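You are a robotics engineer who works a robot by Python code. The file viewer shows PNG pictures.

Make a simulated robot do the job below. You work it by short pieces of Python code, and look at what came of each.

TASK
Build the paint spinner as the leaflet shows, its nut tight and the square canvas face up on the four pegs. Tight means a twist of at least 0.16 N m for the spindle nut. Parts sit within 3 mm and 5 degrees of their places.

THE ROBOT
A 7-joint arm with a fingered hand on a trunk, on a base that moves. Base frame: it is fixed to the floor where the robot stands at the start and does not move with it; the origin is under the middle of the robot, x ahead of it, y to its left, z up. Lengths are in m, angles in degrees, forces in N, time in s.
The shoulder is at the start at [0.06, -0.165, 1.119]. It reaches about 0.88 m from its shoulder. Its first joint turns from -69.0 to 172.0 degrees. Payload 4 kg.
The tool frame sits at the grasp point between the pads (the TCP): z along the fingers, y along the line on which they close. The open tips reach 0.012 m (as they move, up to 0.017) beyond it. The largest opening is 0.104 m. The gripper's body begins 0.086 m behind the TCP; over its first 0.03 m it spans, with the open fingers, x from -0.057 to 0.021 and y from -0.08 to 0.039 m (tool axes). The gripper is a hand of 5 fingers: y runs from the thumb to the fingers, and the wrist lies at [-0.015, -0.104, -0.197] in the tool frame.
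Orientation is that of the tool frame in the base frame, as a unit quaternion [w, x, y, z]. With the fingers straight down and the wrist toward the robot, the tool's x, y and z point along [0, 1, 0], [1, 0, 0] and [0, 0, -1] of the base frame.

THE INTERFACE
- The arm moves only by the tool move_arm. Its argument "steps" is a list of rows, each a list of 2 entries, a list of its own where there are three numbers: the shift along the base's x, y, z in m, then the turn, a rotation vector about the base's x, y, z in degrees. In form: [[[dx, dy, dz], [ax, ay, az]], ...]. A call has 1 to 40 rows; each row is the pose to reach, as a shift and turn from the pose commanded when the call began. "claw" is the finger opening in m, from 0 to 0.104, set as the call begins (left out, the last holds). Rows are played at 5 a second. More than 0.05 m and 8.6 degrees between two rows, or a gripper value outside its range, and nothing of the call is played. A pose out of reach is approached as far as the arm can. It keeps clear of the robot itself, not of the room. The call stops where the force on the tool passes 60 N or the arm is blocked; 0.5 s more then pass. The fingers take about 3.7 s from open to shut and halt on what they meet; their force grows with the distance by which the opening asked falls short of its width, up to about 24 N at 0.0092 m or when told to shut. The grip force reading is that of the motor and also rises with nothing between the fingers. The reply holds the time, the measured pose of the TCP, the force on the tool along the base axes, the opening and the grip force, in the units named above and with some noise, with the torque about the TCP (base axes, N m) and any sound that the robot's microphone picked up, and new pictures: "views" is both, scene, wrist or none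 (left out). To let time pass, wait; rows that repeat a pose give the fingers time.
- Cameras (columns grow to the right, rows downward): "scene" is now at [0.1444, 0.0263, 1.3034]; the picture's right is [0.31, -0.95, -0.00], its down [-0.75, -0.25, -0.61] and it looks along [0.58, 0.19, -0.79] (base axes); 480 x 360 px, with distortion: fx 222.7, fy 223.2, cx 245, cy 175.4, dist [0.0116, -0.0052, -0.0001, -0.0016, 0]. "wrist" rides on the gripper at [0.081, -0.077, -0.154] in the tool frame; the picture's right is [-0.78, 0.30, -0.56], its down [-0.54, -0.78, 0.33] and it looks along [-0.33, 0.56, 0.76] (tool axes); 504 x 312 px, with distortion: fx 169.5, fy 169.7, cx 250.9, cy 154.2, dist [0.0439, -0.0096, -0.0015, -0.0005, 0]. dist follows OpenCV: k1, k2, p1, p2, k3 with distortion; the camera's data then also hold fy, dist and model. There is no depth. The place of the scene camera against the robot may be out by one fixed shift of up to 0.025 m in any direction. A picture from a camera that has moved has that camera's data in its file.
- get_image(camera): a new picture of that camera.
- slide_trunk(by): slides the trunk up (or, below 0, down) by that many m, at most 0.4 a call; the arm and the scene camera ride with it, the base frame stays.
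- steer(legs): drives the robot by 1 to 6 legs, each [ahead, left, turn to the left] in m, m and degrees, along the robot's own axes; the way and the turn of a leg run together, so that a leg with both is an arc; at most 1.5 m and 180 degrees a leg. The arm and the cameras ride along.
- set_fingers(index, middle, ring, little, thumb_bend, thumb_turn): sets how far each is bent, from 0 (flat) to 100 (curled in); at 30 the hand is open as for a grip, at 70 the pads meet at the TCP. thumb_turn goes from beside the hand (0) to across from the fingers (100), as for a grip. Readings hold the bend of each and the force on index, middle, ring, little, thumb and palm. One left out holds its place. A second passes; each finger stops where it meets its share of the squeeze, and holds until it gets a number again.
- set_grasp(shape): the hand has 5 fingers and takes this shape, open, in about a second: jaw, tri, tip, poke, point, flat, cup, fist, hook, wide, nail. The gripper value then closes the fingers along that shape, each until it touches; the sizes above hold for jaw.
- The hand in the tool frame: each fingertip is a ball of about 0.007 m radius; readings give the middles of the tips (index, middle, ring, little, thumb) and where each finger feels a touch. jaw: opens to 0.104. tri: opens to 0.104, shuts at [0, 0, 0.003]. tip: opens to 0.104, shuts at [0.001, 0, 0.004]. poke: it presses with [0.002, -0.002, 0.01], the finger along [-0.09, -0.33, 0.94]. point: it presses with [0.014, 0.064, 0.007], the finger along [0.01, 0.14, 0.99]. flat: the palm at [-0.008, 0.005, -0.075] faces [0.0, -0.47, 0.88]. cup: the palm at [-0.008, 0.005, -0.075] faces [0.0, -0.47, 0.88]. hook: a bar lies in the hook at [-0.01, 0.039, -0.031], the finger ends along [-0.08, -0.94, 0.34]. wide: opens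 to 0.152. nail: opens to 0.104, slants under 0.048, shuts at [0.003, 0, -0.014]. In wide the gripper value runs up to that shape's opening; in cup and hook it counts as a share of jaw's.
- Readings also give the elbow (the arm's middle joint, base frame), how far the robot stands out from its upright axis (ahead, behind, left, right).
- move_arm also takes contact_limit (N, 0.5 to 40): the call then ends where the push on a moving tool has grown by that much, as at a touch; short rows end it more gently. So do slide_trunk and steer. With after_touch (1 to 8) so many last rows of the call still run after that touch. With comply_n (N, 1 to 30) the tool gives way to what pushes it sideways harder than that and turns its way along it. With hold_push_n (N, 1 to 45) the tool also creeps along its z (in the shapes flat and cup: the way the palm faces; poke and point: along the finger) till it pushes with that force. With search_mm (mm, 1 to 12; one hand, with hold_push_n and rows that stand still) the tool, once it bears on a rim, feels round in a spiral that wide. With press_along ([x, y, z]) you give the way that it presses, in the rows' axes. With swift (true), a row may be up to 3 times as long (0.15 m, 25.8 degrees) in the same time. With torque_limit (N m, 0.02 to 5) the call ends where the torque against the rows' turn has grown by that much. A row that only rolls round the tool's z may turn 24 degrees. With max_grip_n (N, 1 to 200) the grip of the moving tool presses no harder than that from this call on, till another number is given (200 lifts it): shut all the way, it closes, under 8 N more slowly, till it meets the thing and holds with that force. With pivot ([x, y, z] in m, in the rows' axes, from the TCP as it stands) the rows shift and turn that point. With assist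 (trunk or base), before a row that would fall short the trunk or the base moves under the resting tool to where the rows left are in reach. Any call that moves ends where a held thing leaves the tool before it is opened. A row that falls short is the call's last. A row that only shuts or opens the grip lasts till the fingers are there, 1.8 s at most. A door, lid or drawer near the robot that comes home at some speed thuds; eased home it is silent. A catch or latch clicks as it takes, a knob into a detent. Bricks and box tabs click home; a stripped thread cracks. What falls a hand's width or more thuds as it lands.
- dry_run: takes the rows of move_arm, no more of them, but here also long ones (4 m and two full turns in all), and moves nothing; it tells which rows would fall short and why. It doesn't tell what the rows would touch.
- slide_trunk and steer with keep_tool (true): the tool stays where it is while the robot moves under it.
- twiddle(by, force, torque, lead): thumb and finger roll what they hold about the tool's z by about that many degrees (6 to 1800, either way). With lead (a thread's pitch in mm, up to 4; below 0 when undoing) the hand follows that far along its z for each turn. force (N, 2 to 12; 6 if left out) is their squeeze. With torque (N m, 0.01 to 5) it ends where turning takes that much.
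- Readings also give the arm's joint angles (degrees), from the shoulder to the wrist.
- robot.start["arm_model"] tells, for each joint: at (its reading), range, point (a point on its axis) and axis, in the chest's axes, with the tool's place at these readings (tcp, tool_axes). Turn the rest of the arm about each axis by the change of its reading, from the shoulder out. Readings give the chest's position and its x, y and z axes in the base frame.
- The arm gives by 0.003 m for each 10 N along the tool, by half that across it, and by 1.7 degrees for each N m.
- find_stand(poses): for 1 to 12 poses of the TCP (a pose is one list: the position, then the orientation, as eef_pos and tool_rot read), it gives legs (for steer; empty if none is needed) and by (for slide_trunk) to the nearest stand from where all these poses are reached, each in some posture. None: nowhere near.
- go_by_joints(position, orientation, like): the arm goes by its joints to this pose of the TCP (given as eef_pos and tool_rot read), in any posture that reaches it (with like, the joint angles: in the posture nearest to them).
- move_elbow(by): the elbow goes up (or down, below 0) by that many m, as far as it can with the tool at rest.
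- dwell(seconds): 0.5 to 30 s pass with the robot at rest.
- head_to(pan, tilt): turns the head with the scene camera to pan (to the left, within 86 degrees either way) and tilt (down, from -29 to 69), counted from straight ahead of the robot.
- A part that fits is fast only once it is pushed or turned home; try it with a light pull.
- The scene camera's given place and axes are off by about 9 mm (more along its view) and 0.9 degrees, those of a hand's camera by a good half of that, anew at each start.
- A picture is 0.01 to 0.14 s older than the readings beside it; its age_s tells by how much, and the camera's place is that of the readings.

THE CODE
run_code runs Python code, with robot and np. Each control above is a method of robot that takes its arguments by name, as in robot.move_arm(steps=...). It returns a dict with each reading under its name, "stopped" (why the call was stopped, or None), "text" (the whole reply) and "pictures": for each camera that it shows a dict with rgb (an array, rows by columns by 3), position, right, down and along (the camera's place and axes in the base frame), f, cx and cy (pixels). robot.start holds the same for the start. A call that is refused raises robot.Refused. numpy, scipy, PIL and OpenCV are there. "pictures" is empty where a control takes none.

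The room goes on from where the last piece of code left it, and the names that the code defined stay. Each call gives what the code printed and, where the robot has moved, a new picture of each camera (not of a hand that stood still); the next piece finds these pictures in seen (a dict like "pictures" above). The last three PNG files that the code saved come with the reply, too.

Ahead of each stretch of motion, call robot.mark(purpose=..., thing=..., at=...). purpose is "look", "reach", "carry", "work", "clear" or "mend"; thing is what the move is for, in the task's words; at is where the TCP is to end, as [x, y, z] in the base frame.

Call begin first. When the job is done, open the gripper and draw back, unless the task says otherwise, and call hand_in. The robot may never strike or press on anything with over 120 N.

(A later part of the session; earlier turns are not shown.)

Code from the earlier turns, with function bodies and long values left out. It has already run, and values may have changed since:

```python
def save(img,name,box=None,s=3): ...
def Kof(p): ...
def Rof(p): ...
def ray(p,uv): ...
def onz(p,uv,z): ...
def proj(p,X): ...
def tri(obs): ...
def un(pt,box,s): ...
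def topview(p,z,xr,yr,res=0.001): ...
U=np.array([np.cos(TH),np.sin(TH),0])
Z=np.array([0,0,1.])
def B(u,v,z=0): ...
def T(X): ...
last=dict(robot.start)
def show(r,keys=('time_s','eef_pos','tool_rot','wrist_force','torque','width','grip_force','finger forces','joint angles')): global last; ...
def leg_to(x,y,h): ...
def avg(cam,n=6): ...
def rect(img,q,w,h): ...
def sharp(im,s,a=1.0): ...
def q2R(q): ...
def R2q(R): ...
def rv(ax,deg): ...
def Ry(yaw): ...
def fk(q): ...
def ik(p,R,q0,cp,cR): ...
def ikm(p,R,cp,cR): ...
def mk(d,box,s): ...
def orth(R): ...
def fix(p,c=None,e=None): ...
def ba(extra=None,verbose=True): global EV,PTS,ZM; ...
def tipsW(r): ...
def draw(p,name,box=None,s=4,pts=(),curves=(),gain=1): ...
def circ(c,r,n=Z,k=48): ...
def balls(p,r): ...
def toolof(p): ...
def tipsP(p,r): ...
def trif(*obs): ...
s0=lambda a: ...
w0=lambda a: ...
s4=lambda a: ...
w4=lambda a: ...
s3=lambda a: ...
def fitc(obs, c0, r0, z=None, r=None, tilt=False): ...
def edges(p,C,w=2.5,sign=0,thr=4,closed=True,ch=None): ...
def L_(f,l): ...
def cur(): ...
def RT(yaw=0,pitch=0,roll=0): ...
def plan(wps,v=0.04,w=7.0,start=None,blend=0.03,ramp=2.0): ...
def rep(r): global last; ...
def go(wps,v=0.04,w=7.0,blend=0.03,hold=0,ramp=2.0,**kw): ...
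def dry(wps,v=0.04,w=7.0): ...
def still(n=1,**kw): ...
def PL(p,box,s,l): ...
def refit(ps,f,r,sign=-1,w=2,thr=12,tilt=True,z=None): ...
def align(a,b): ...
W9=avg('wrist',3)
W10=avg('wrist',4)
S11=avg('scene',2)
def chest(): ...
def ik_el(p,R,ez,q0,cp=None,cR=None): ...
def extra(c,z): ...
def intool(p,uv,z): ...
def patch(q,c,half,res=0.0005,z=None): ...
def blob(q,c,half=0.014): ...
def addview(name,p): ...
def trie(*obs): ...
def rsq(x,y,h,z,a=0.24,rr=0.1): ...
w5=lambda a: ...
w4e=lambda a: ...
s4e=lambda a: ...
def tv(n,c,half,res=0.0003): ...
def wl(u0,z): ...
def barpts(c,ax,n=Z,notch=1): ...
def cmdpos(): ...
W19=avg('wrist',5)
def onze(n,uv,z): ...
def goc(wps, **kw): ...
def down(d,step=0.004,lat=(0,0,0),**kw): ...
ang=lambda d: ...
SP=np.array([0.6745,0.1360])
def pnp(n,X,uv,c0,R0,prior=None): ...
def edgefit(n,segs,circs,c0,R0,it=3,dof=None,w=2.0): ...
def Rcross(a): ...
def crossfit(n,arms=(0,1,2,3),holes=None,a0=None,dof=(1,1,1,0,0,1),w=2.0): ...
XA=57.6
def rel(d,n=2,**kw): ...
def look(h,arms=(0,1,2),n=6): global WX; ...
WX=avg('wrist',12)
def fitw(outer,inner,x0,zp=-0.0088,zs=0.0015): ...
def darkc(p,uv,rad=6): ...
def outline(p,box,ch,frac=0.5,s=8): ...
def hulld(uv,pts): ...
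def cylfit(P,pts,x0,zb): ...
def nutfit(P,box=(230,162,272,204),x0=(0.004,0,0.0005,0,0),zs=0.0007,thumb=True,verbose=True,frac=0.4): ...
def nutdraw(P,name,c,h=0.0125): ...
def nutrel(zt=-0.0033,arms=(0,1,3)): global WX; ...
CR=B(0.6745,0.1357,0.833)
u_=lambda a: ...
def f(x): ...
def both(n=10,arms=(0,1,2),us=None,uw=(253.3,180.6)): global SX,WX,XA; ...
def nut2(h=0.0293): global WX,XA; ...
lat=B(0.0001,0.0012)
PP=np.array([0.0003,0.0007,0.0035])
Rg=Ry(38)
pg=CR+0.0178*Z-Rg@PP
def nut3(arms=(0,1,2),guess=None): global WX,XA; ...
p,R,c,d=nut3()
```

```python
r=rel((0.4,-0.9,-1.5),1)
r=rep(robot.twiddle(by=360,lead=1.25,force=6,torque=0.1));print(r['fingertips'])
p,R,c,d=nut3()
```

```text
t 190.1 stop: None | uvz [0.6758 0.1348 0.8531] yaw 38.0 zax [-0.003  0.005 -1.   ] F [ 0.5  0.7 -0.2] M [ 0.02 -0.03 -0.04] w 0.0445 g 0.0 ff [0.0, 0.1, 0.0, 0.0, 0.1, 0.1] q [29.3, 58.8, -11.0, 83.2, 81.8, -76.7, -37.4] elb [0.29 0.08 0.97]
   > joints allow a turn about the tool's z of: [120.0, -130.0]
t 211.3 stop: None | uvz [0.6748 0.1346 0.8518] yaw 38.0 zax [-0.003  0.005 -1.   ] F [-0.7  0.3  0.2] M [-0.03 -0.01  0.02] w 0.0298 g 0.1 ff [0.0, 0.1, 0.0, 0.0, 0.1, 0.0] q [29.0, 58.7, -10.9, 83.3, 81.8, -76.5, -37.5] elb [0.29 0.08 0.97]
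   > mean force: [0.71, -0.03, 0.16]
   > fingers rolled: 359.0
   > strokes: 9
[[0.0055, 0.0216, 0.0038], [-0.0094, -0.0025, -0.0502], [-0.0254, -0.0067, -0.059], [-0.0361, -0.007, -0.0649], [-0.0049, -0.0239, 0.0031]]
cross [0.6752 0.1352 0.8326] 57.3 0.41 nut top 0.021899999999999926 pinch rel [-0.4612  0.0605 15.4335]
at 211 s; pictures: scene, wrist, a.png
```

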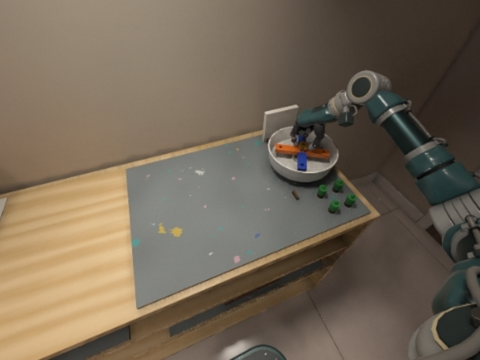

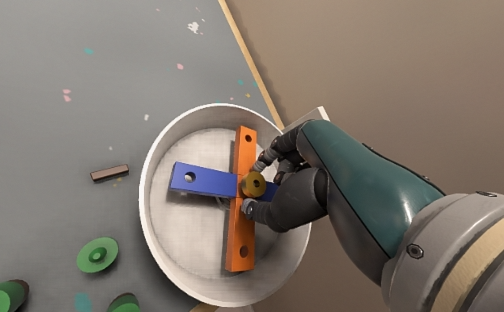

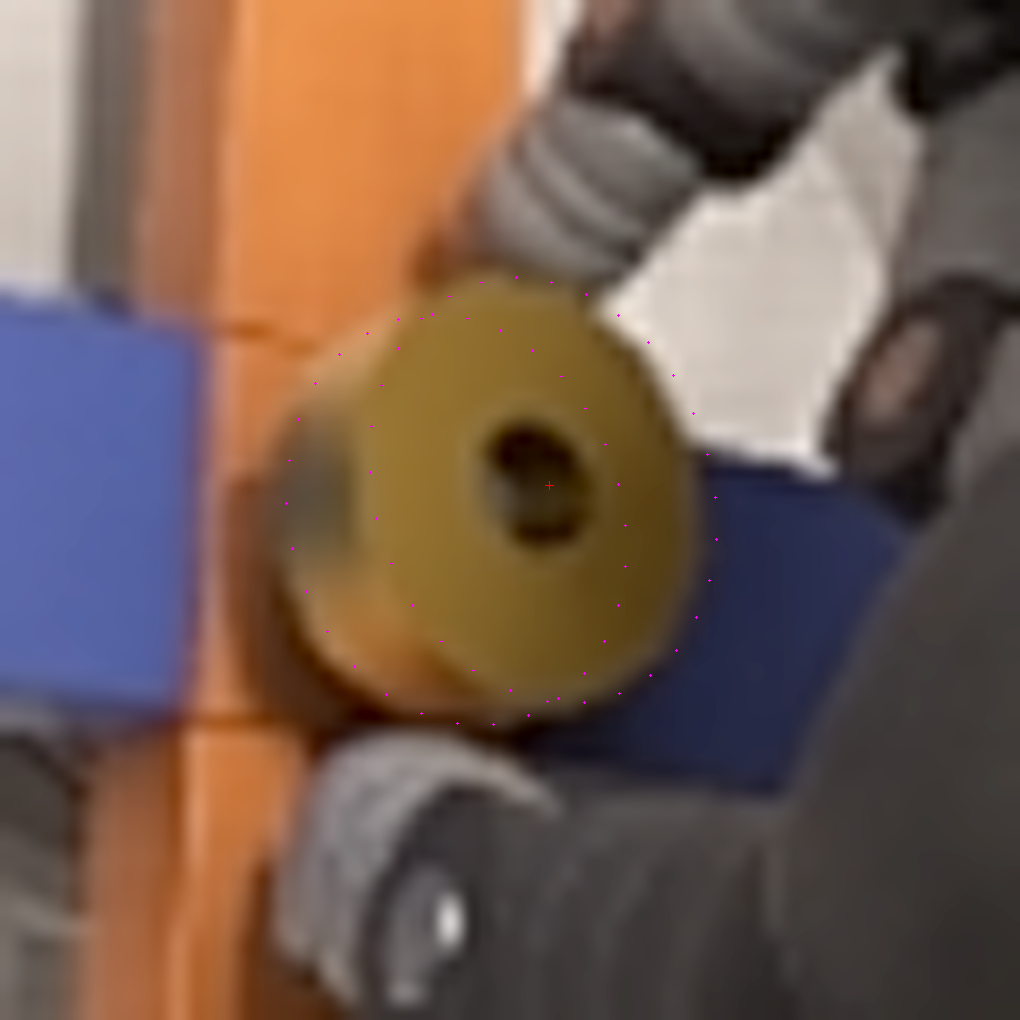

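```python
r=rep(robot.twiddle(by=1200,lead=1.25,force=6,torque=0.22));print(r['fingertips'])
p,R,c,d=nut3()
```

```text
t 282.1 stop: None | uvz [0.6747 0.1267 0.8451] yaw -61.8 zax [ 0.011 -0.006 -1.   ] F [-3.7  3.2  5.6] M [-0.01 -0.01  0.01] w 0.0401 g 8.6 ff [3.5, 0.0, 0.1, 0.0, 8.4, 0.0] q [30.3, 45.4, -15.9, 99.5, 14.6, -104.0, 68.4] elb [0.32 0.13 0.92]
   > mean force: [-7.25, -1.72, 5.19]
   > touch: [[-0.0004, 0.0257, 0.0115], -, -, -, [0.0019, -0.0256, 0.0053]]
   > fingers rolled: 1132.0
   > strokes: 24
[[-0.0003, 0.0251, 0.0025], [-0.0074, -0.0044, -0.0489], [-0.0253, -0.0069, -0.0568], [-0.0364, -0.0074, -0.0633], [-0.0006, -0.0274, 0.0029]]
cross [0.6744 0.1351 0.8276] 61.5 0.92 nut top 0.01719999999999996 pinch rel [ 1.9587 -3.5712 13.3268]
at 282 s; pictures: scene, wrist, a.png
```

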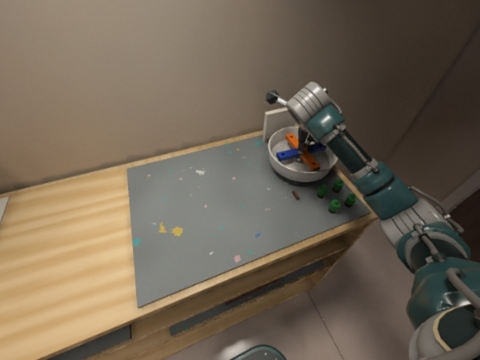

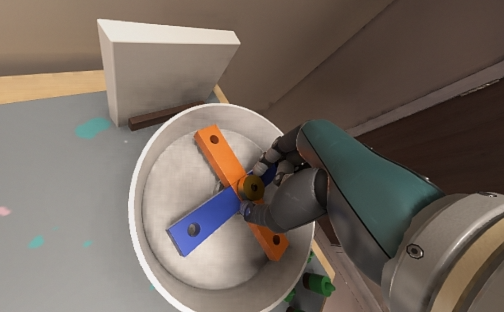

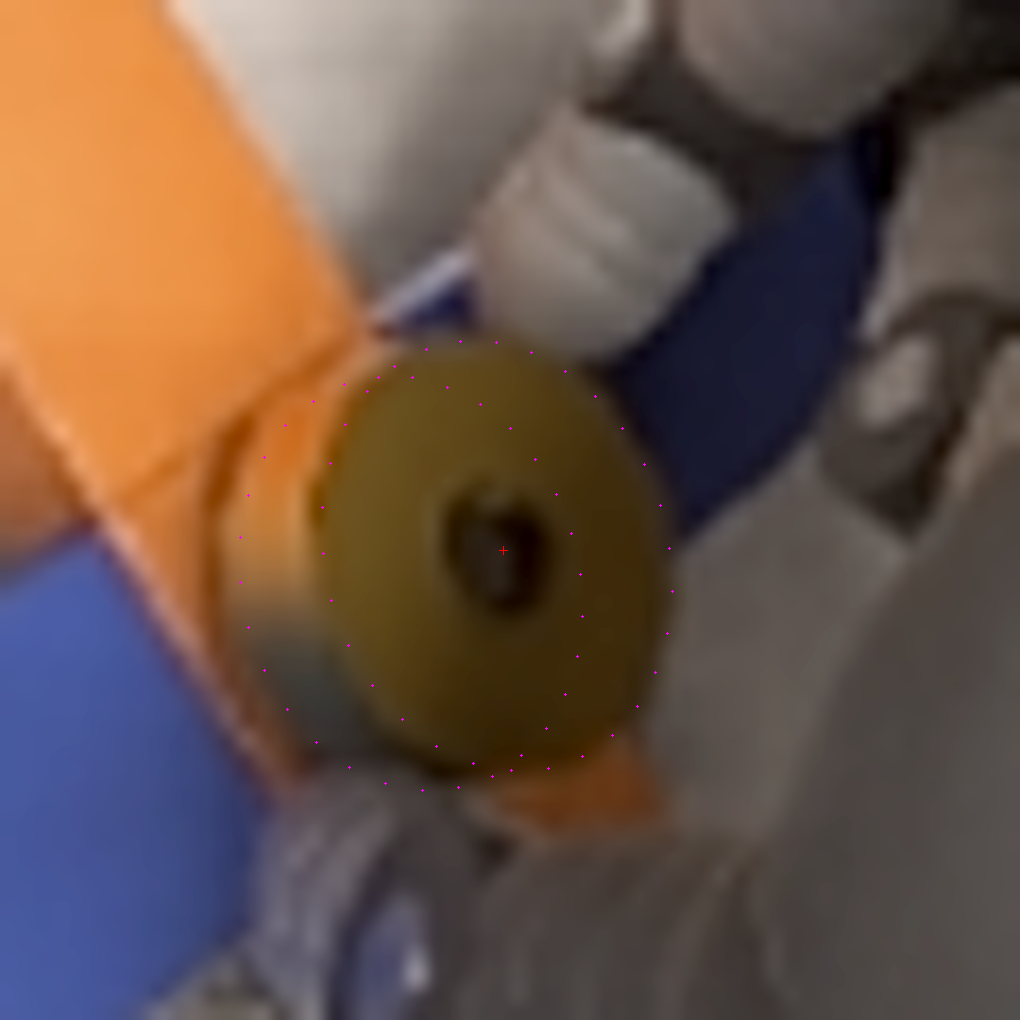

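```python
print(r['text']);print({k:v for k,v in r.items() if k not in last or k in('stopped','strokes')})
XA=-3.0
p,R,c,d=nut3();W53=WX;S53=avg('scene',10)
print(refit([S53],((0.675,0.1355,0.8445),0.1055,(0,0,1)),None,sign=-1,thr=10,tilt=False,z=0.8445),refit([S11],((0.675,0.1355,0.8445),0.1055,(0,0,1)),None,sign=-1,thr=10,tilt=False,z=0.8445))
draw(W53,'b.png',(120,90,330,312),5,[],barpts(c,Rcross(XA)[:,0],notch=-1)+barpts(c,Rcross(XA)[:,1],notch=-1)+[circ(B(*SP,0.8445),0.1055)])
draw(S53,'c.png',(255,110,350,195),11)
print(T(cmdpos()),T(p))
```

```text
time_s: 282.1
eef_pos: [0.6837, -0.0618, 0.8451]
tool_rot: [0.005, 0.994, 0.108, 0.004]
wrist_force: [-2.7, 4.1, 5.6]
mean force: [-7.25, -1.72, 5.19]
torque: [-0.01, -0.01, 0.01]
width: 0.0401
grip_force: 8.6
shape: tip
bend: [56.0, 94.0, 96.0, 97.0, 55.0, 100.0]
finger forces: [3.5, 0.0, 0.1, 0.0, 8.4, 0.0]
fingertips: [[-0.0003, 0.0251, 0.0025], [-0.0074, -0.0044, -0.0489], [-0.0253, -0.0069, -0.0568], [-0.0364, -0.0074, -0.0633], [-0.0006, -0.0274, 0.0029]]
touch: [[-0.0004, 0.0257, 0.0115], -, -, -, [0.0019, -0.0256, 0.0053]]
joint angles: [30.3, 45.4, -15.9, 99.5, 14.6, -104.0, 68.4]
elbow: [0.3481, 0.0377, 0.9219]
trunk travel left (down, up): [-0.615, 0.295]
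robot x, y, heading: [0.2665, 0.4798, -15.6]
stands out: [0.587, 0.24, 0.24, 0.483]
chest position: [0.2676, 0.4767, 1.1205]
chest axes: [[0.9624, -0.2716, -0.001], [0.2716, 0.9624, 0.0024], [0.0003, -0.0026, 1.0]]
head pan, tilt: [-22.0, 50.0]
fingers rolled: 1132.0
strokes: 24
{'stopped': None, 'strokes': 24}
cross [0.6769 0.1387 0.8328] -1.4 0.61 nut top 0.017599999999999956 pinch rel [-0.5137 -7.2509  8.1659]
(array([0.6769, 0.1389, 0.8445]), np.float64(0.10619013369271689), array([0., 0., 1.]), np.float64(1.1892002652898745)) (array([0.6753, 0.1368, 0.8445]), np.float64(0.10549862281807865), array([0., 0., 1.]), np.float64(0.6541681041303196))
[0.6747 0.1279 0.8459] [0.6758 0.132  0.8444]
at 282 s; pictures: scene, wrist, a.png, b.png, c.png
```

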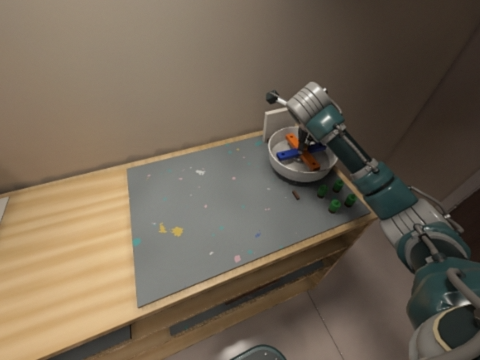

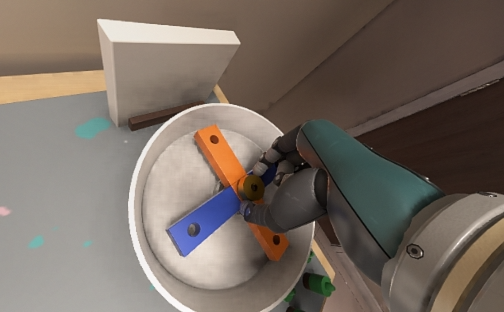

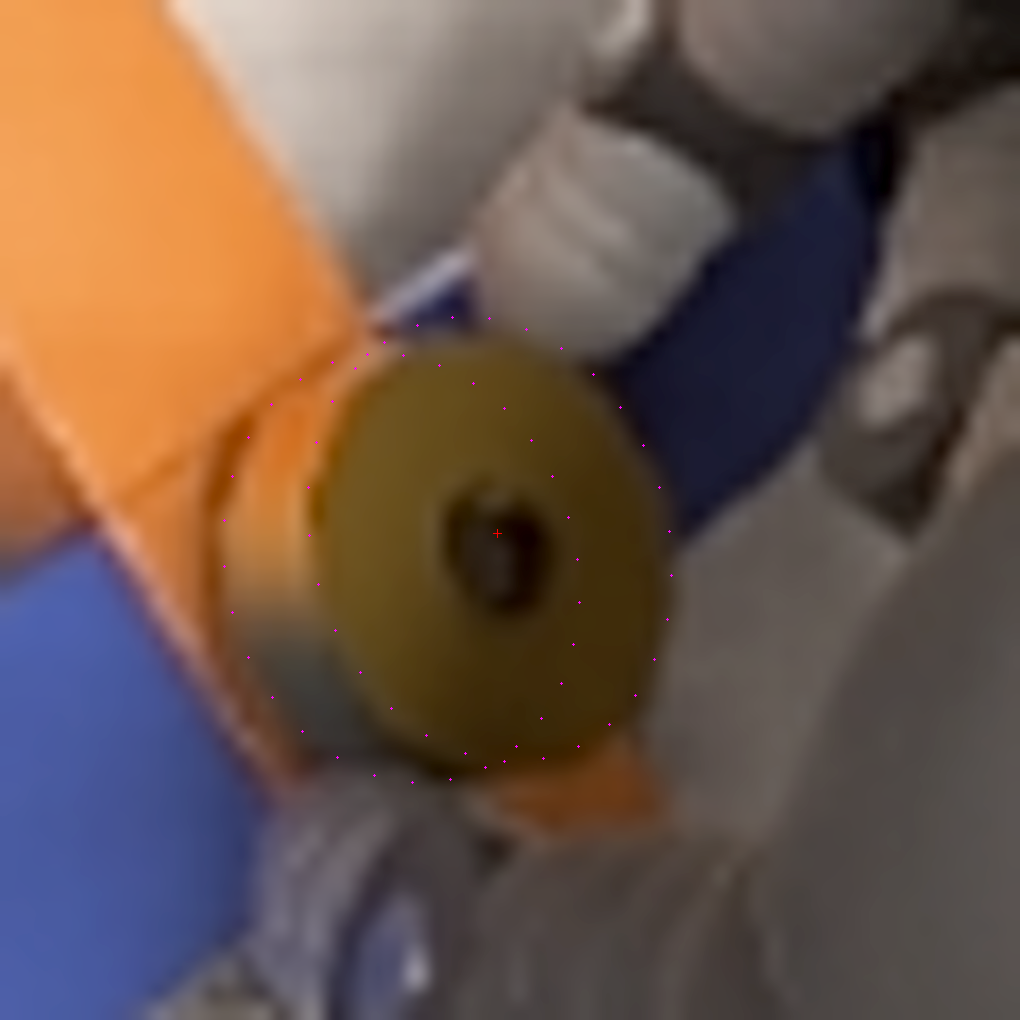

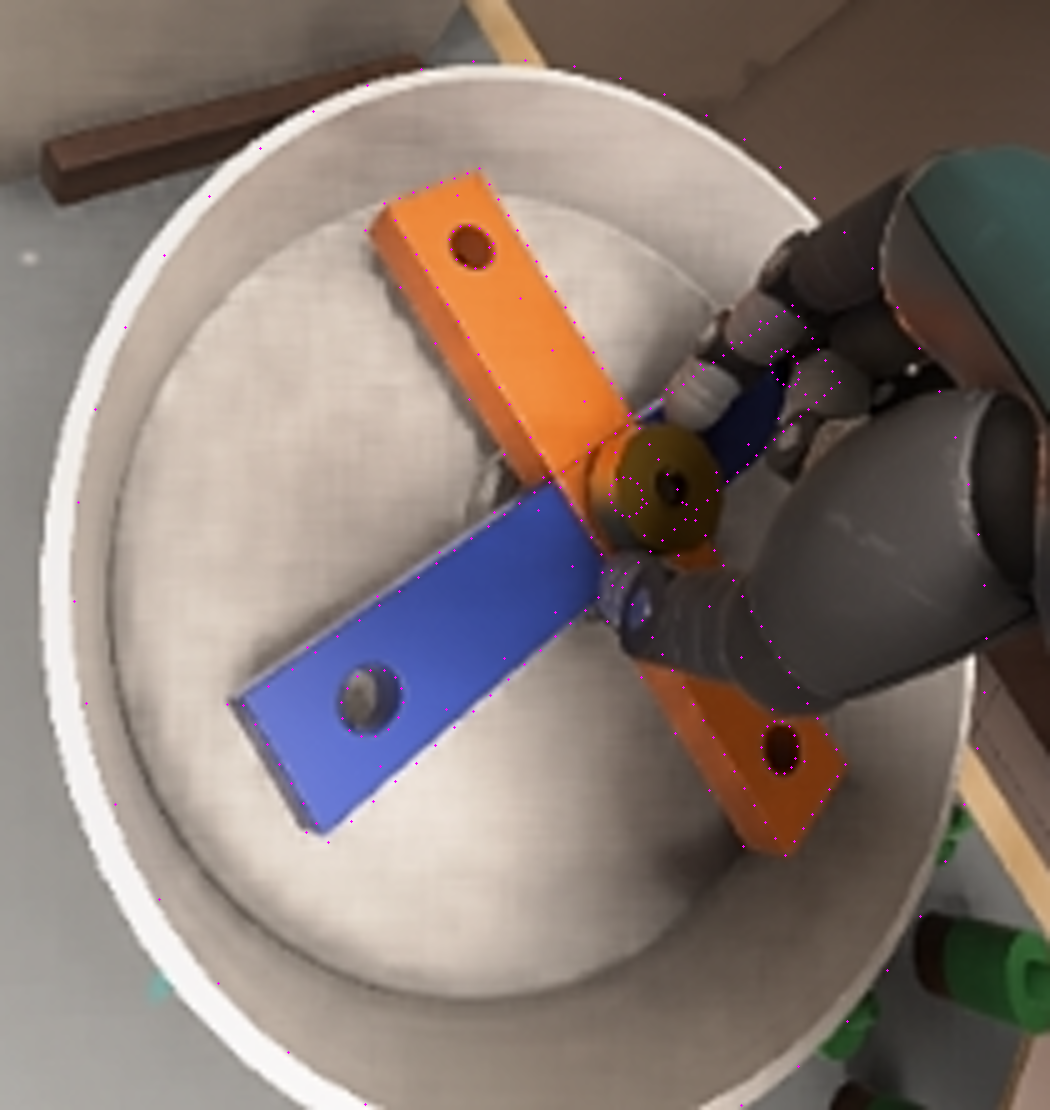

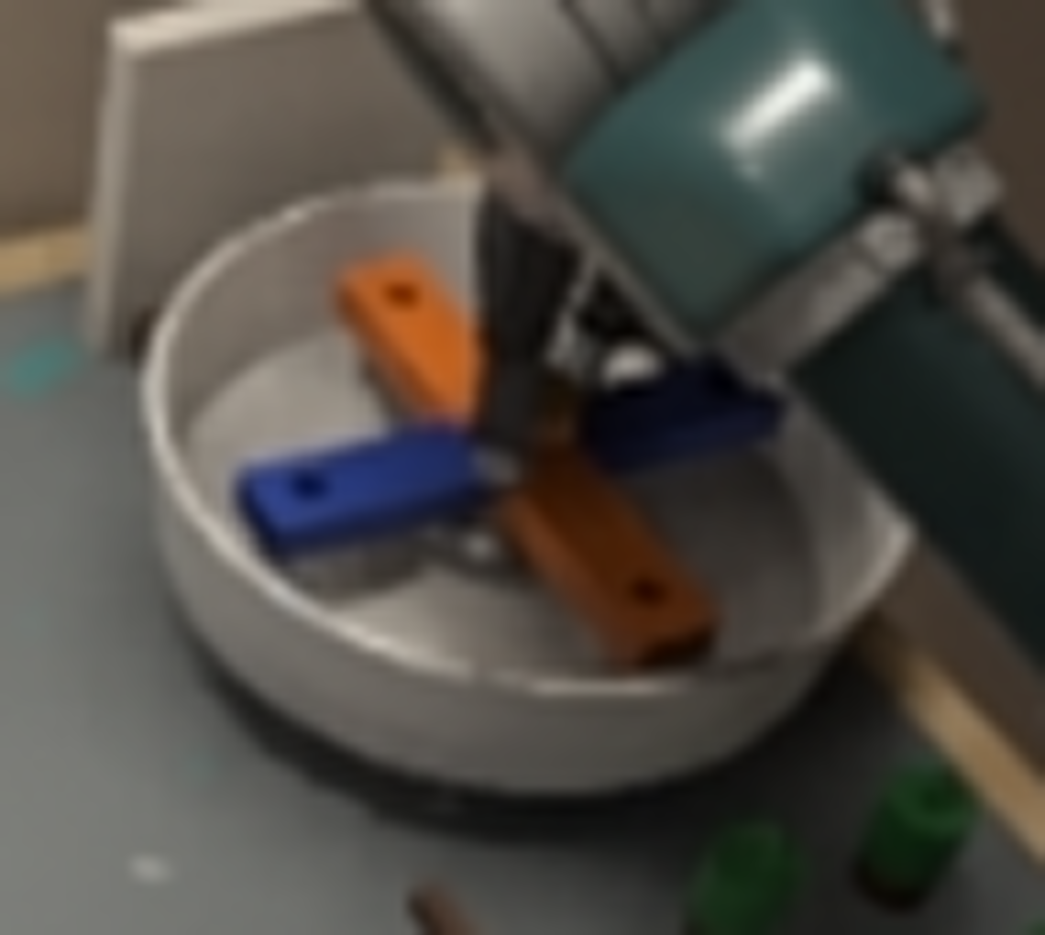

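```python
CR=B(0.6755,0.1370,0.833);PT=np.array([0,0.0,0.0035]);Rg=Ry(45)
r=goc([(CR+0.016*Z-R@PT,R),(CR+0.035*Z-R@PT,Ry(-45)),(CR+0.05*Z-Rg@PT,Rg)],v=0.008,w=7,claw=0.05,blend=0.004)
r=rep(robot.set_grasp(shape='tri'))
W54=avg('wrist',8);p,R=toolof(W54);print(addview('W54',W54))
c,Rr,e=crossfit('W54',(1,2,3),w=4);XA=ang(T(Rr[:,0]));SP=T(c)[:2];c,Rr,e=crossfit('W54',(1,2,3));print(T(c),ang(T(Rr[:,0])),e)
X=c+0.0166*Z
draw(W54,'a.png',(205,160,270,225),16,[X],[circ(X,0.0137,k=30),circ(X-0.01*Z,0.0137,k=30)],gain=1.2)
draw(W54,'b.png',(120,90,330,312),5,[],barpts(c,Rr[:,0],notch=-1)+barpts(c,Rr[:,1],notch=-1)+[circ(c+0.0115*Z,0.1055)])
```

```text
t 286.5 stop: None | uvz [0.6745 0.1373 0.8844] yaw 45.1 zax [-0.001  0.004 -1.   ] F [-0.7 -0.1 -0.2] M [-0.    0.01  0.  ] w 0.0511 g 0.0 ff [0.0, 0.0, 0.1, 0.0, 0.1, 0.0] q [34.9, 57.1, -9.8, 80.6, 83.4, -85.2, -43.7] elb [0.31 0.08 0.98]
   > joints allow a turn about the tool's z of: [120.0, -120.0]
t 287.4 stop: None | uvz [0.6745 0.1371 0.8843] yaw 44.9 zax [-0.002  0.007 -1.   ] F [ 0.5 -0.1 -0.3] M [0.   0.02 0.02] w 0.0953 g 0.1 ff [0.0, 0.1, 0.0, 0.0, 0.1, 0.0] q [34.9, 57.1, -9.8, 80.6, 83.3, -85.2, -43.6] elb [0.31 0.09 0.98]
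['p2', 'p3', 't1', 'wo', 'a1', 'a2', 'a3', 'a5', 'a6', 'a7']
[0.6764 0.1371 0.8337] -2.0347231473492937 0.589107944271201
at 290 s; pictures: scene, wrist, a.png, b.png
```

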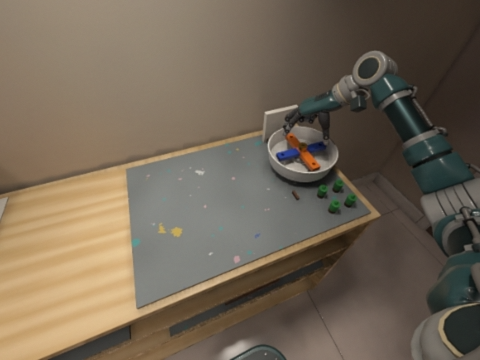

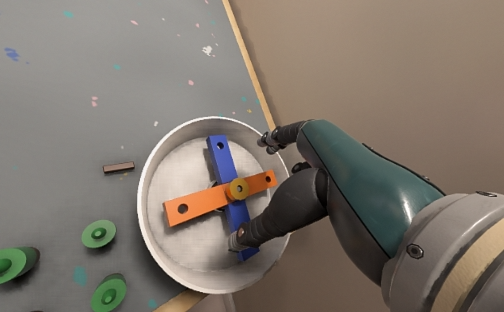

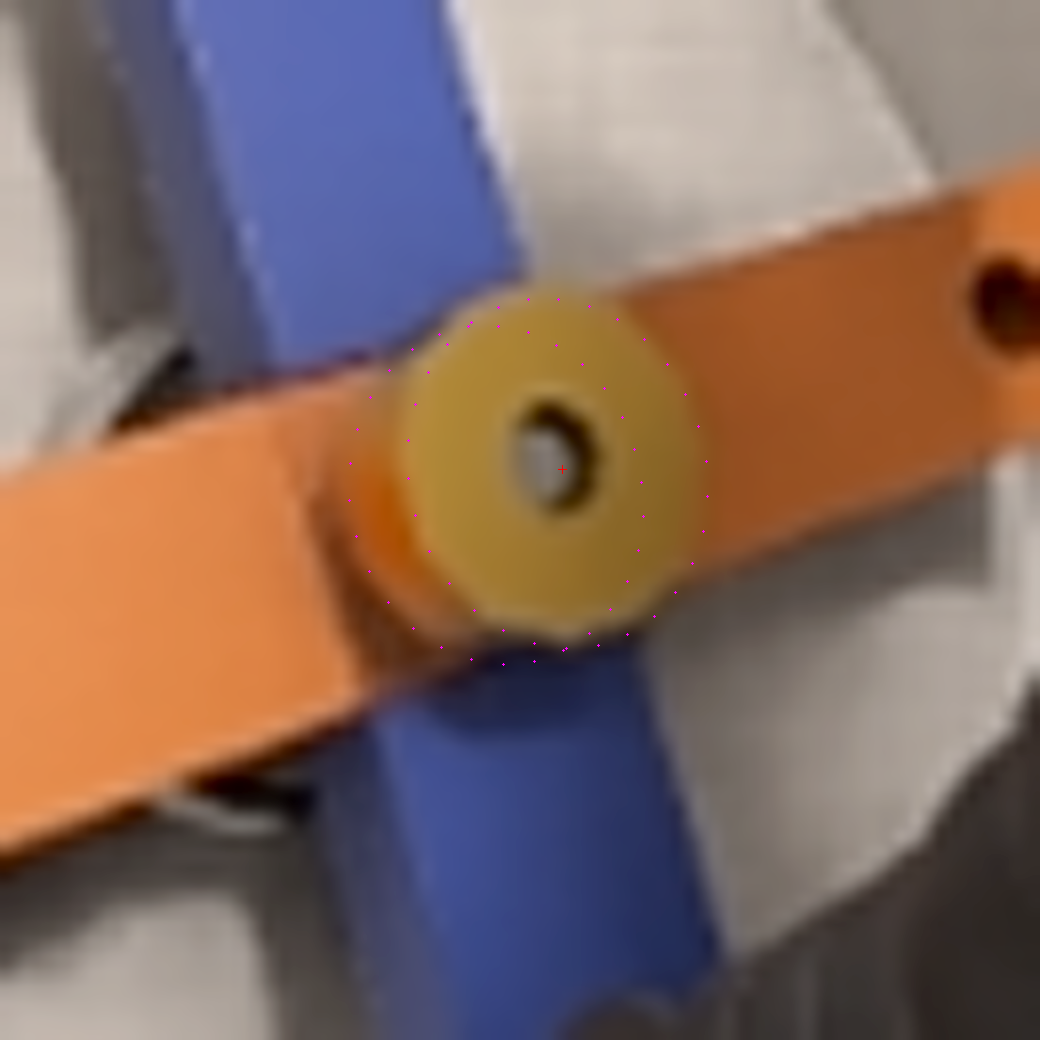

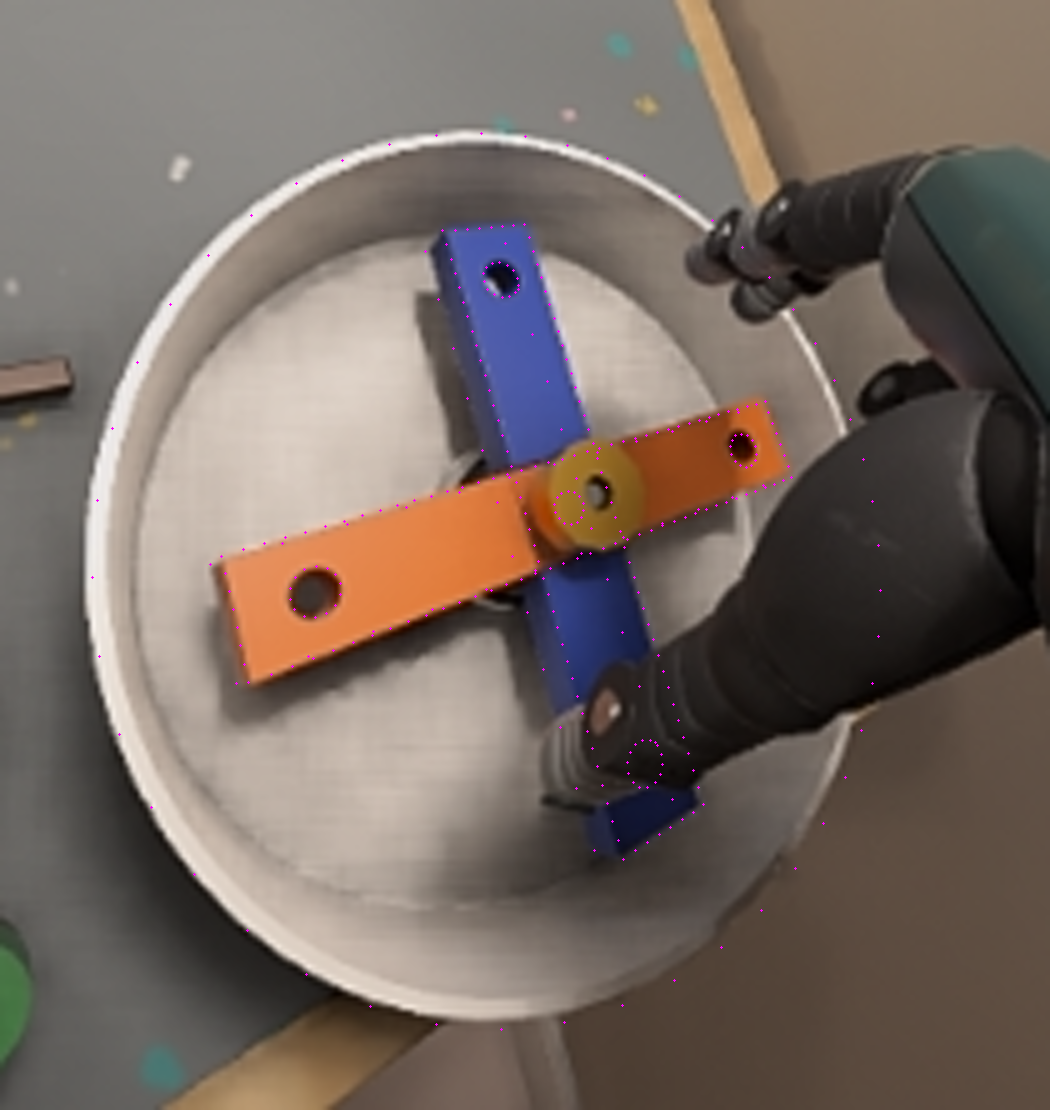

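```python
XA=-2.0
def nutc():
    global WX,XA
    WX=avg('wrist',8);p,R=toolof(WX);c,Rr,e=crossfit('WX',(0,1,2,3),w=3);XA=ang(T(Rr[:,0]));c,Rr,e=crossfit('WX',(0,1,2,3),w=1.5);XA=ang(T(Rr[:,0]))
    f=(T(c+0.0166*Z),0.0137,(0,0,1))
    for _ in range(3): f=fitc([(WX,edges(WX,circ(B(*f[0]),0.0137,k=60),2,0,4))],f[0],0.0137,z=c[2]+0.0166,r=0.0137)
    X=B(*f[0]);print('cross',T(c),round(XA,1),round(e,2),'nut-cross',T(X-c)*1e3,'nut top in tool',R.T@(X-p)*1e3)
    draw(WX,'a.png',(225,155,285,215),17,[X],[circ(X,0.0137,k=30),circ(X-0.01*Z,0.0137,k=30)],gain=1.3);return p,R,c,X
d=c+B(0,0.0009,0.0125)-(p+R@PT)
r=rep(robot.move_arm(steps=[[(d*k).tolist(),[0,0,0]] for k in (.1,.3,.55,.8,.95,1,1,1,1)],claw=0.038))
p,R,c,X=nutc()
```

```text
t 294.5 stop: None | uvz [0.677  0.1369 0.85  ] yaw 44.9 zax [-0.002  0.007 -1.   ] F [-0.3  0.2 -0.4] M [0.01 0.03 0.05] w 0.0376 g 0.0 ff [0.0, 0.0, 0.0, 0.1, 0.0, 0.0] q [31.6, 55.7, -9.9, 79.3, 82.4, -81.8, -46.0] elb [0.3  0.09 0.97]
   > mean force: [-0.14, 0.1, -0.08]
   > joints allow a turn about the tool's z of: [210.0, -120.0]
cross [0.6767 0.1375 0.8336] -1.9 0.55 nut-cross [ 0.1254  0.8044 16.6   ] nut top in tool [0.749  0.1096 0.0052]
at 295 s; pictures: scene, wrist, a.png
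```

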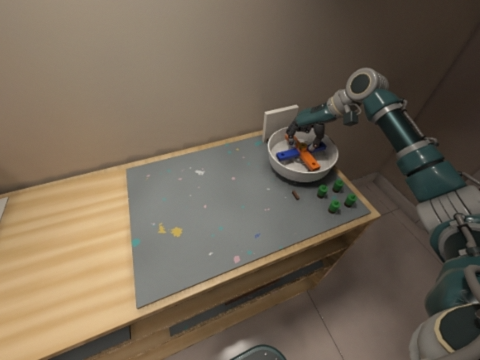

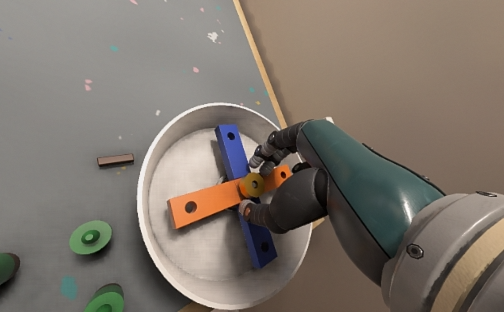

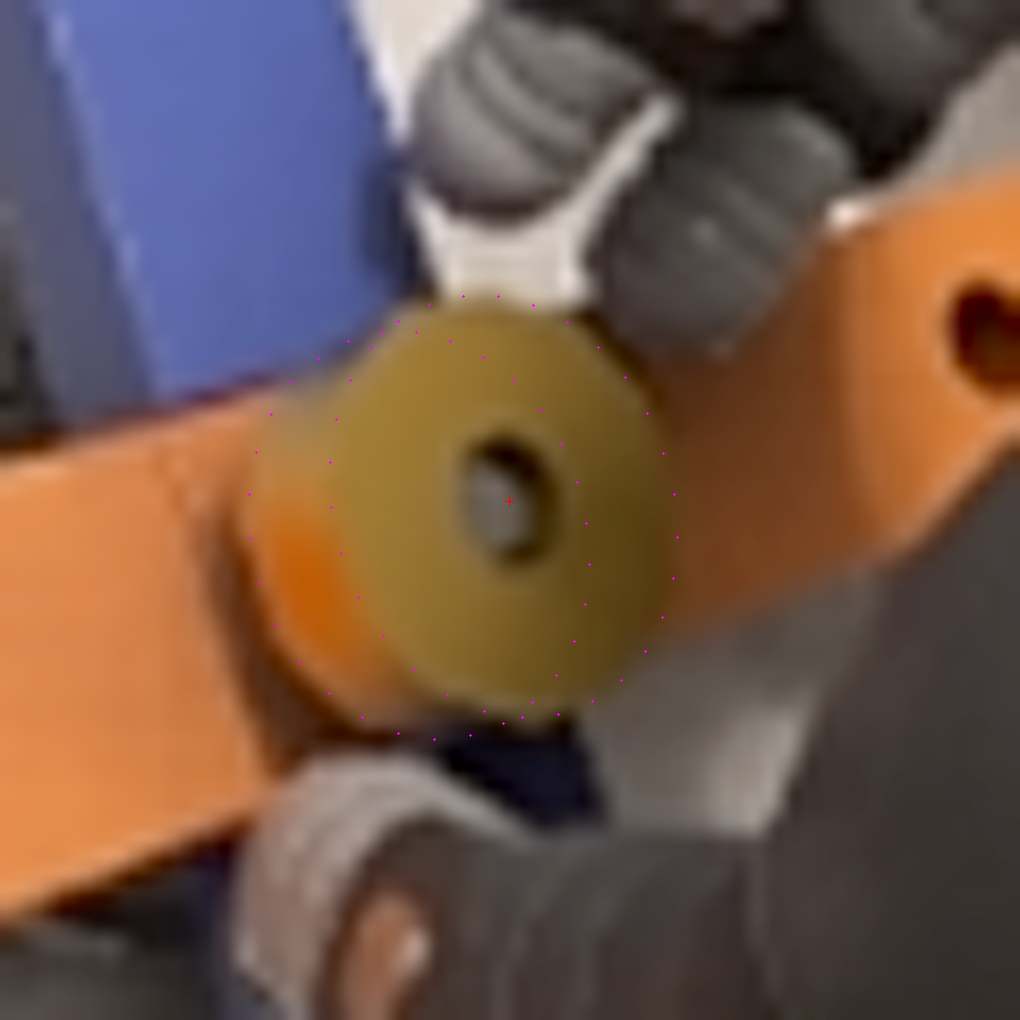

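```python
r=rep(robot.move_arm(steps=[[(R@[0.0006,0.0004,0.001]).tolist(),[0,0,0]]]*4,claw=0.0,max_grip_n=22));print(r['fingertips'])
p,R,c,X=nutc();piv=X-0.005*Z-p
rows=[[[0,0,0],[0,0,-2.5*i]] for i in range(1,13)]
r=rep(robot.move_arm(steps=rows,pivot=piv.tolist(),torque_limit=0.22));print(r['fingertips'],r['torque'])
p,R,c,X=nutc()
```

```text
t 295.9 stop: None | uvz [0.6774 0.1389 0.8486] yaw 44.9 zax [-0.002  0.007 -1.   ] F [-0.5  0.2 -0.1] M [ 0.02 -0.02  0.02] w 0.0202 g 15.4 ff [7.3, 6.2, 0.0, 0.0, 12.5, 0.1] q [31.3, 55.7, -9.8, 79.5, 82.4, -81.6, -46.0] elb [0.3  0.09 0.97]
   > mean force: [0.36, 0.23, 0.22]
   > touch: [[0.0067, 0.0105, 0.0047], [-0.0066, 0.0092, 0.004], -, -, [0.001, -0.0153, 0.0016]]
   > joints allow a turn about the tool's z of: [210.0, -120.0]
[[0.008, 0.0143, 0.0042], [-0.0083, 0.0128, 0.0043], [-0.025, -0.0075, -0.0579], [-0.0373, -0.0084, -0.0631], [-0.0005, -0.0198, 0.002]]
cross [0.6767 0.1368 0.8333] -1.9 0.54 nut-cross [ 0.0256  0.7676 16.6   ] nut top in tool [ 0.1039 -0.5339 -1.1925]
t 299.9 stop: None | uvz [0.6762 0.1403 0.8495] yaw 15.3 zax [ 0.001  0.006 -1.   ] F [-2.5  2.8  0.2] M [ 0.01 -0.01  0.21] w 0.0173 g 22.2 ff [14.6, 11.8, 0.0, 0.0, 20.2, 0.1] q [21.1, 58.2, -6.0, 93.8, 65.8, -71.0, -8.6] elb [0.27 0.09 0.96]
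   > touch: [[0.0065, 0.009, 0.0037], [-0.0079, 0.011, 0.0043], -, -, [-0.0021, -0.0142, 0.0013]]
   > joints allow a turn about the tool's z of: [180.0, -150.0]
[[0.0085, 0.0118, 0.0034], [-0.0119, 0.0142, 0.0038], [-0.0254, -0.0038, -0.0663], [-0.0368, -0.0044, -0.0698], [-0.0018, -0.0194, 0.0018]] [0.01, -0.01, 0.21]
cross [0.677  0.1366 0.8342] -2.1 0.63 nut-cross [-0.1841  0.8479 16.6   ] nut top in tool [-2.7835  0.3488 -2.2358]
at 300 s; pictures: scene, wrist, a.png
```

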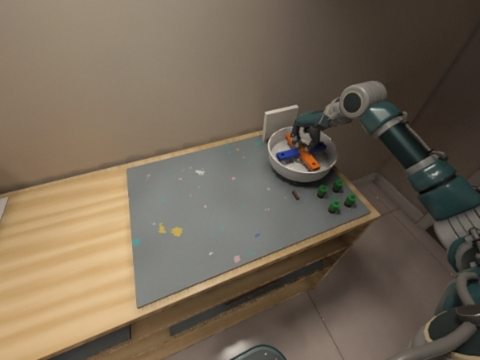

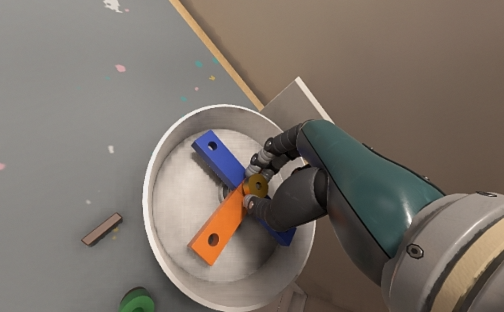

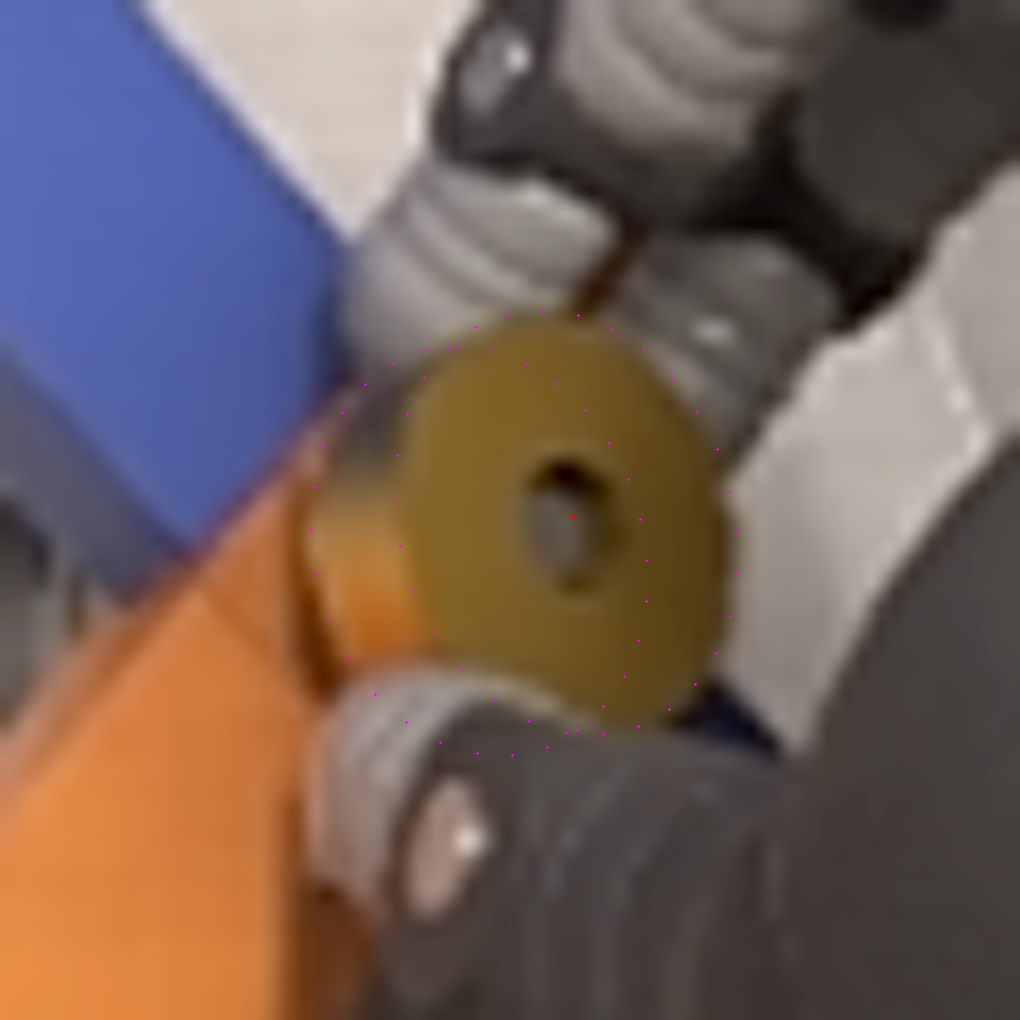

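```python
piv=X-0.005*Z-p;lat=B(-0.0004,0.0004)
rows=[[(lat*i/4).tolist(),[0,0,-1.5*i]] for i in range(1,5)]
r=rep(robot.move_arm(steps=rows,pivot=piv.tolist(),torque_limit=0.1))
ts_=[robot.dwell(seconds=0.5) for _ in range(3)];print([t['torque'] for t in ts_]);rep(ts_[-1])
p,R,c,X=nutc()
```

```text
t 301.1 stop: None | uvz [0.6766 0.1405 0.8495] yaw 9.3 zax [ 0.006  0.006 -1.   ] F [-2.8  4.5  0.3] M [0.   0.   0.23] w 0.017 g 22.0 ff [16.2, 11.5, 0.0, 0.0, 19.8, 0.1] q [19.9, 58.1, -5.7, 96.1, 61.2, -70.7, -0.7] elb [0.26 0.08 0.96]
   > touch: [[0.0061, 0.0089, 0.0037], [-0.0079, 0.0112, 0.0039], -, -, [-0.002, -0.0155, 0.0019]]
   > joints allow a turn about the tool's z of: [90.0, -160.0]
[[0.02, 0.0, 0.26], [0.01, 0.01, 0.26], [0.03, 0.02, 0.23]]
t 302.6 stop: None | uvz [0.6767 0.1403 0.8495] yaw 9.3 zax [ 0.006  0.006 -1.   ] F [-1.6  4.9  0.1] M [0.02 0.03 0.23] w 0.0171 g 21.8 ff [16.6, 11.0, 0.0, 0.0, 19.7, 0.1] q [19.9, 58.1, -5.7, 96.1, 61.2, -70.7, -0.7] elb [0.26 0.08 0.96]
   > mean force: [-0.67, 5.38, 0.67]
   > touch: [[0.0061, 0.0086, 0.0038], [-0.0088, 0.0111, 0.0035], -, -, [-0.0028, -0.015, 0.0019]]
cross [0.6779 0.1376 0.8343] -1.5 0.58 nut-cross [-0.5098  0.7226 16.6   ] nut top in tool [-3.2952  0.2669 -1.965 ]
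at 303 s; pictures: scene, wrist, a.png
```

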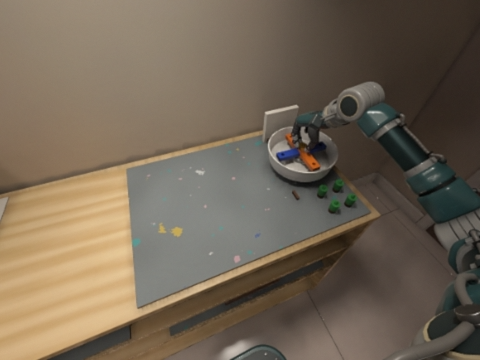

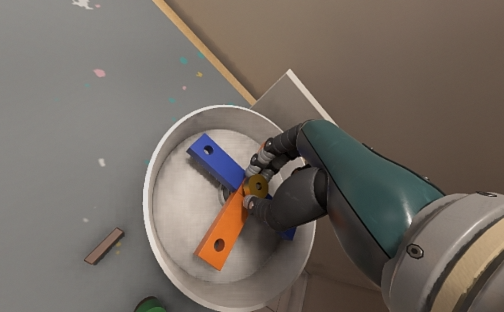

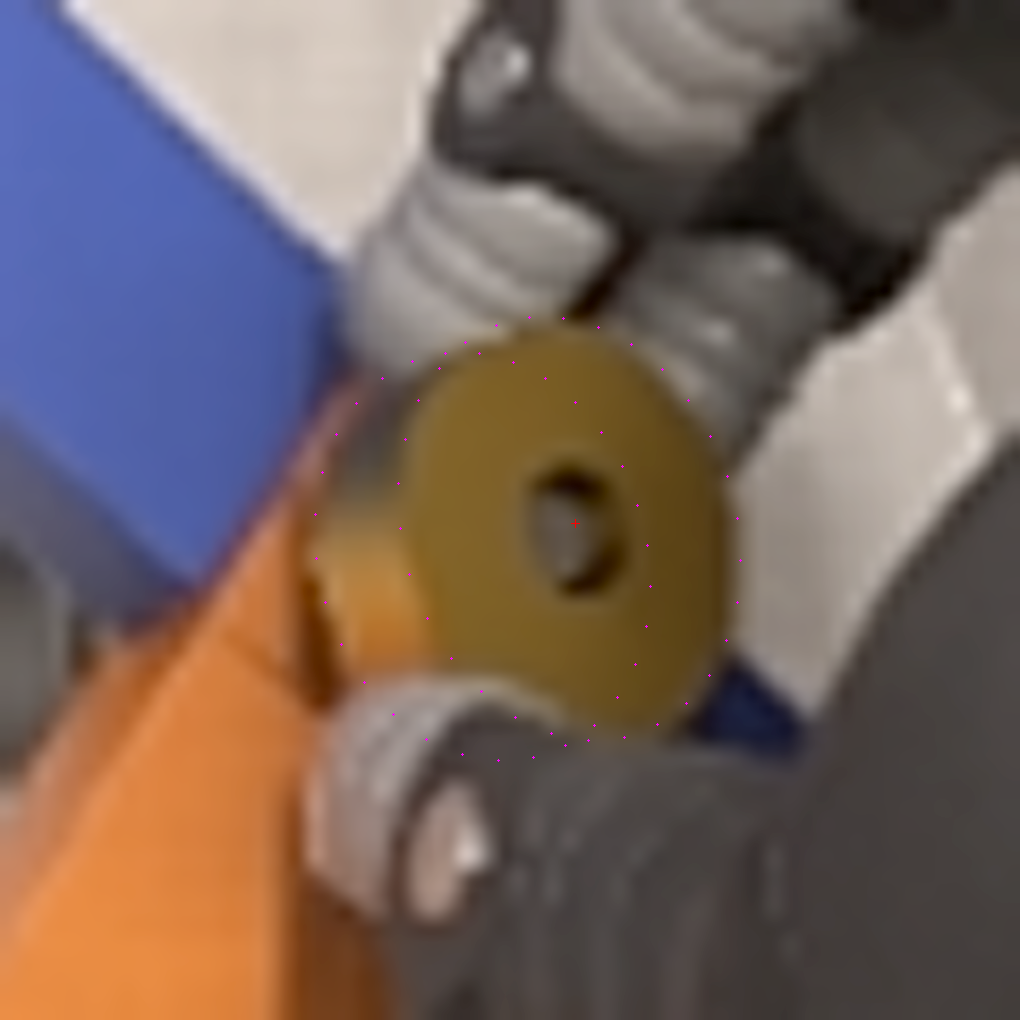

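```python
robot.mark(purpose='clear',thing='spindle nut',at=(p+0.05*Z).tolist())
r=rep(robot.move_arm(steps=[[[0,0,0],[0,0,0]]],claw=0.044))
r=goc([(p+0.05*Z-0.01*U,Ry(15))],v=0.025)
W55=avg('wrist',6);print(addview('W55',W55))
draw(W10,'a.png',(210,225,290,312),12,gain=1.8);draw(W19,'b.png',(0,150,110,280),9,gain=1.6);draw(W9,'c.png',(240,205,350,312),10,gain=1.8)
```

```text
t 305.1 stop: None | uvz [0.6767 0.142  0.8483] yaw 9.6 zax [ 0.001  0.009 -1.   ] F [-0.4 -0.5 -0.8] M [-0.02  0.03  0.02] w 0.0446 g 0.0 ff [0.0, 0.1, 0.0, 0.0, 0.0, 0.0] q [20.1, 58.1, -5.8, 96.0, 61.5, -70.9, -1.0] elb [0.27 0.08 0.96]
   > mean force: [-0.11, 0.23, -0.03]
   > joints allow a turn about the tool's z of: [90.0, -160.0]
t 306.5 stop: None | uvz [0.6671 0.1416 0.8995] yaw 14.2 zax [-0.002  0.001 -1.   ] F [0.4 0.  1.5] M [-0.   -0.03  0.  ] w 0.0446 g 0.0 ff [0.0, 0.0, 0.0, 0.0, 0.1, 0.0] q [24.5, 61.3, -4.8, 97.7, 67.4, -76.8, -4.0] elb [0.27 0.07 0.98]
   > joints allow a turn about the tool's z of: [180.0, -150.0]
['p2', 'wo', 'a1', 'a3', 'a7']
at 307 s; pictures: scene, wrist, a.png, b.png, c.png
```

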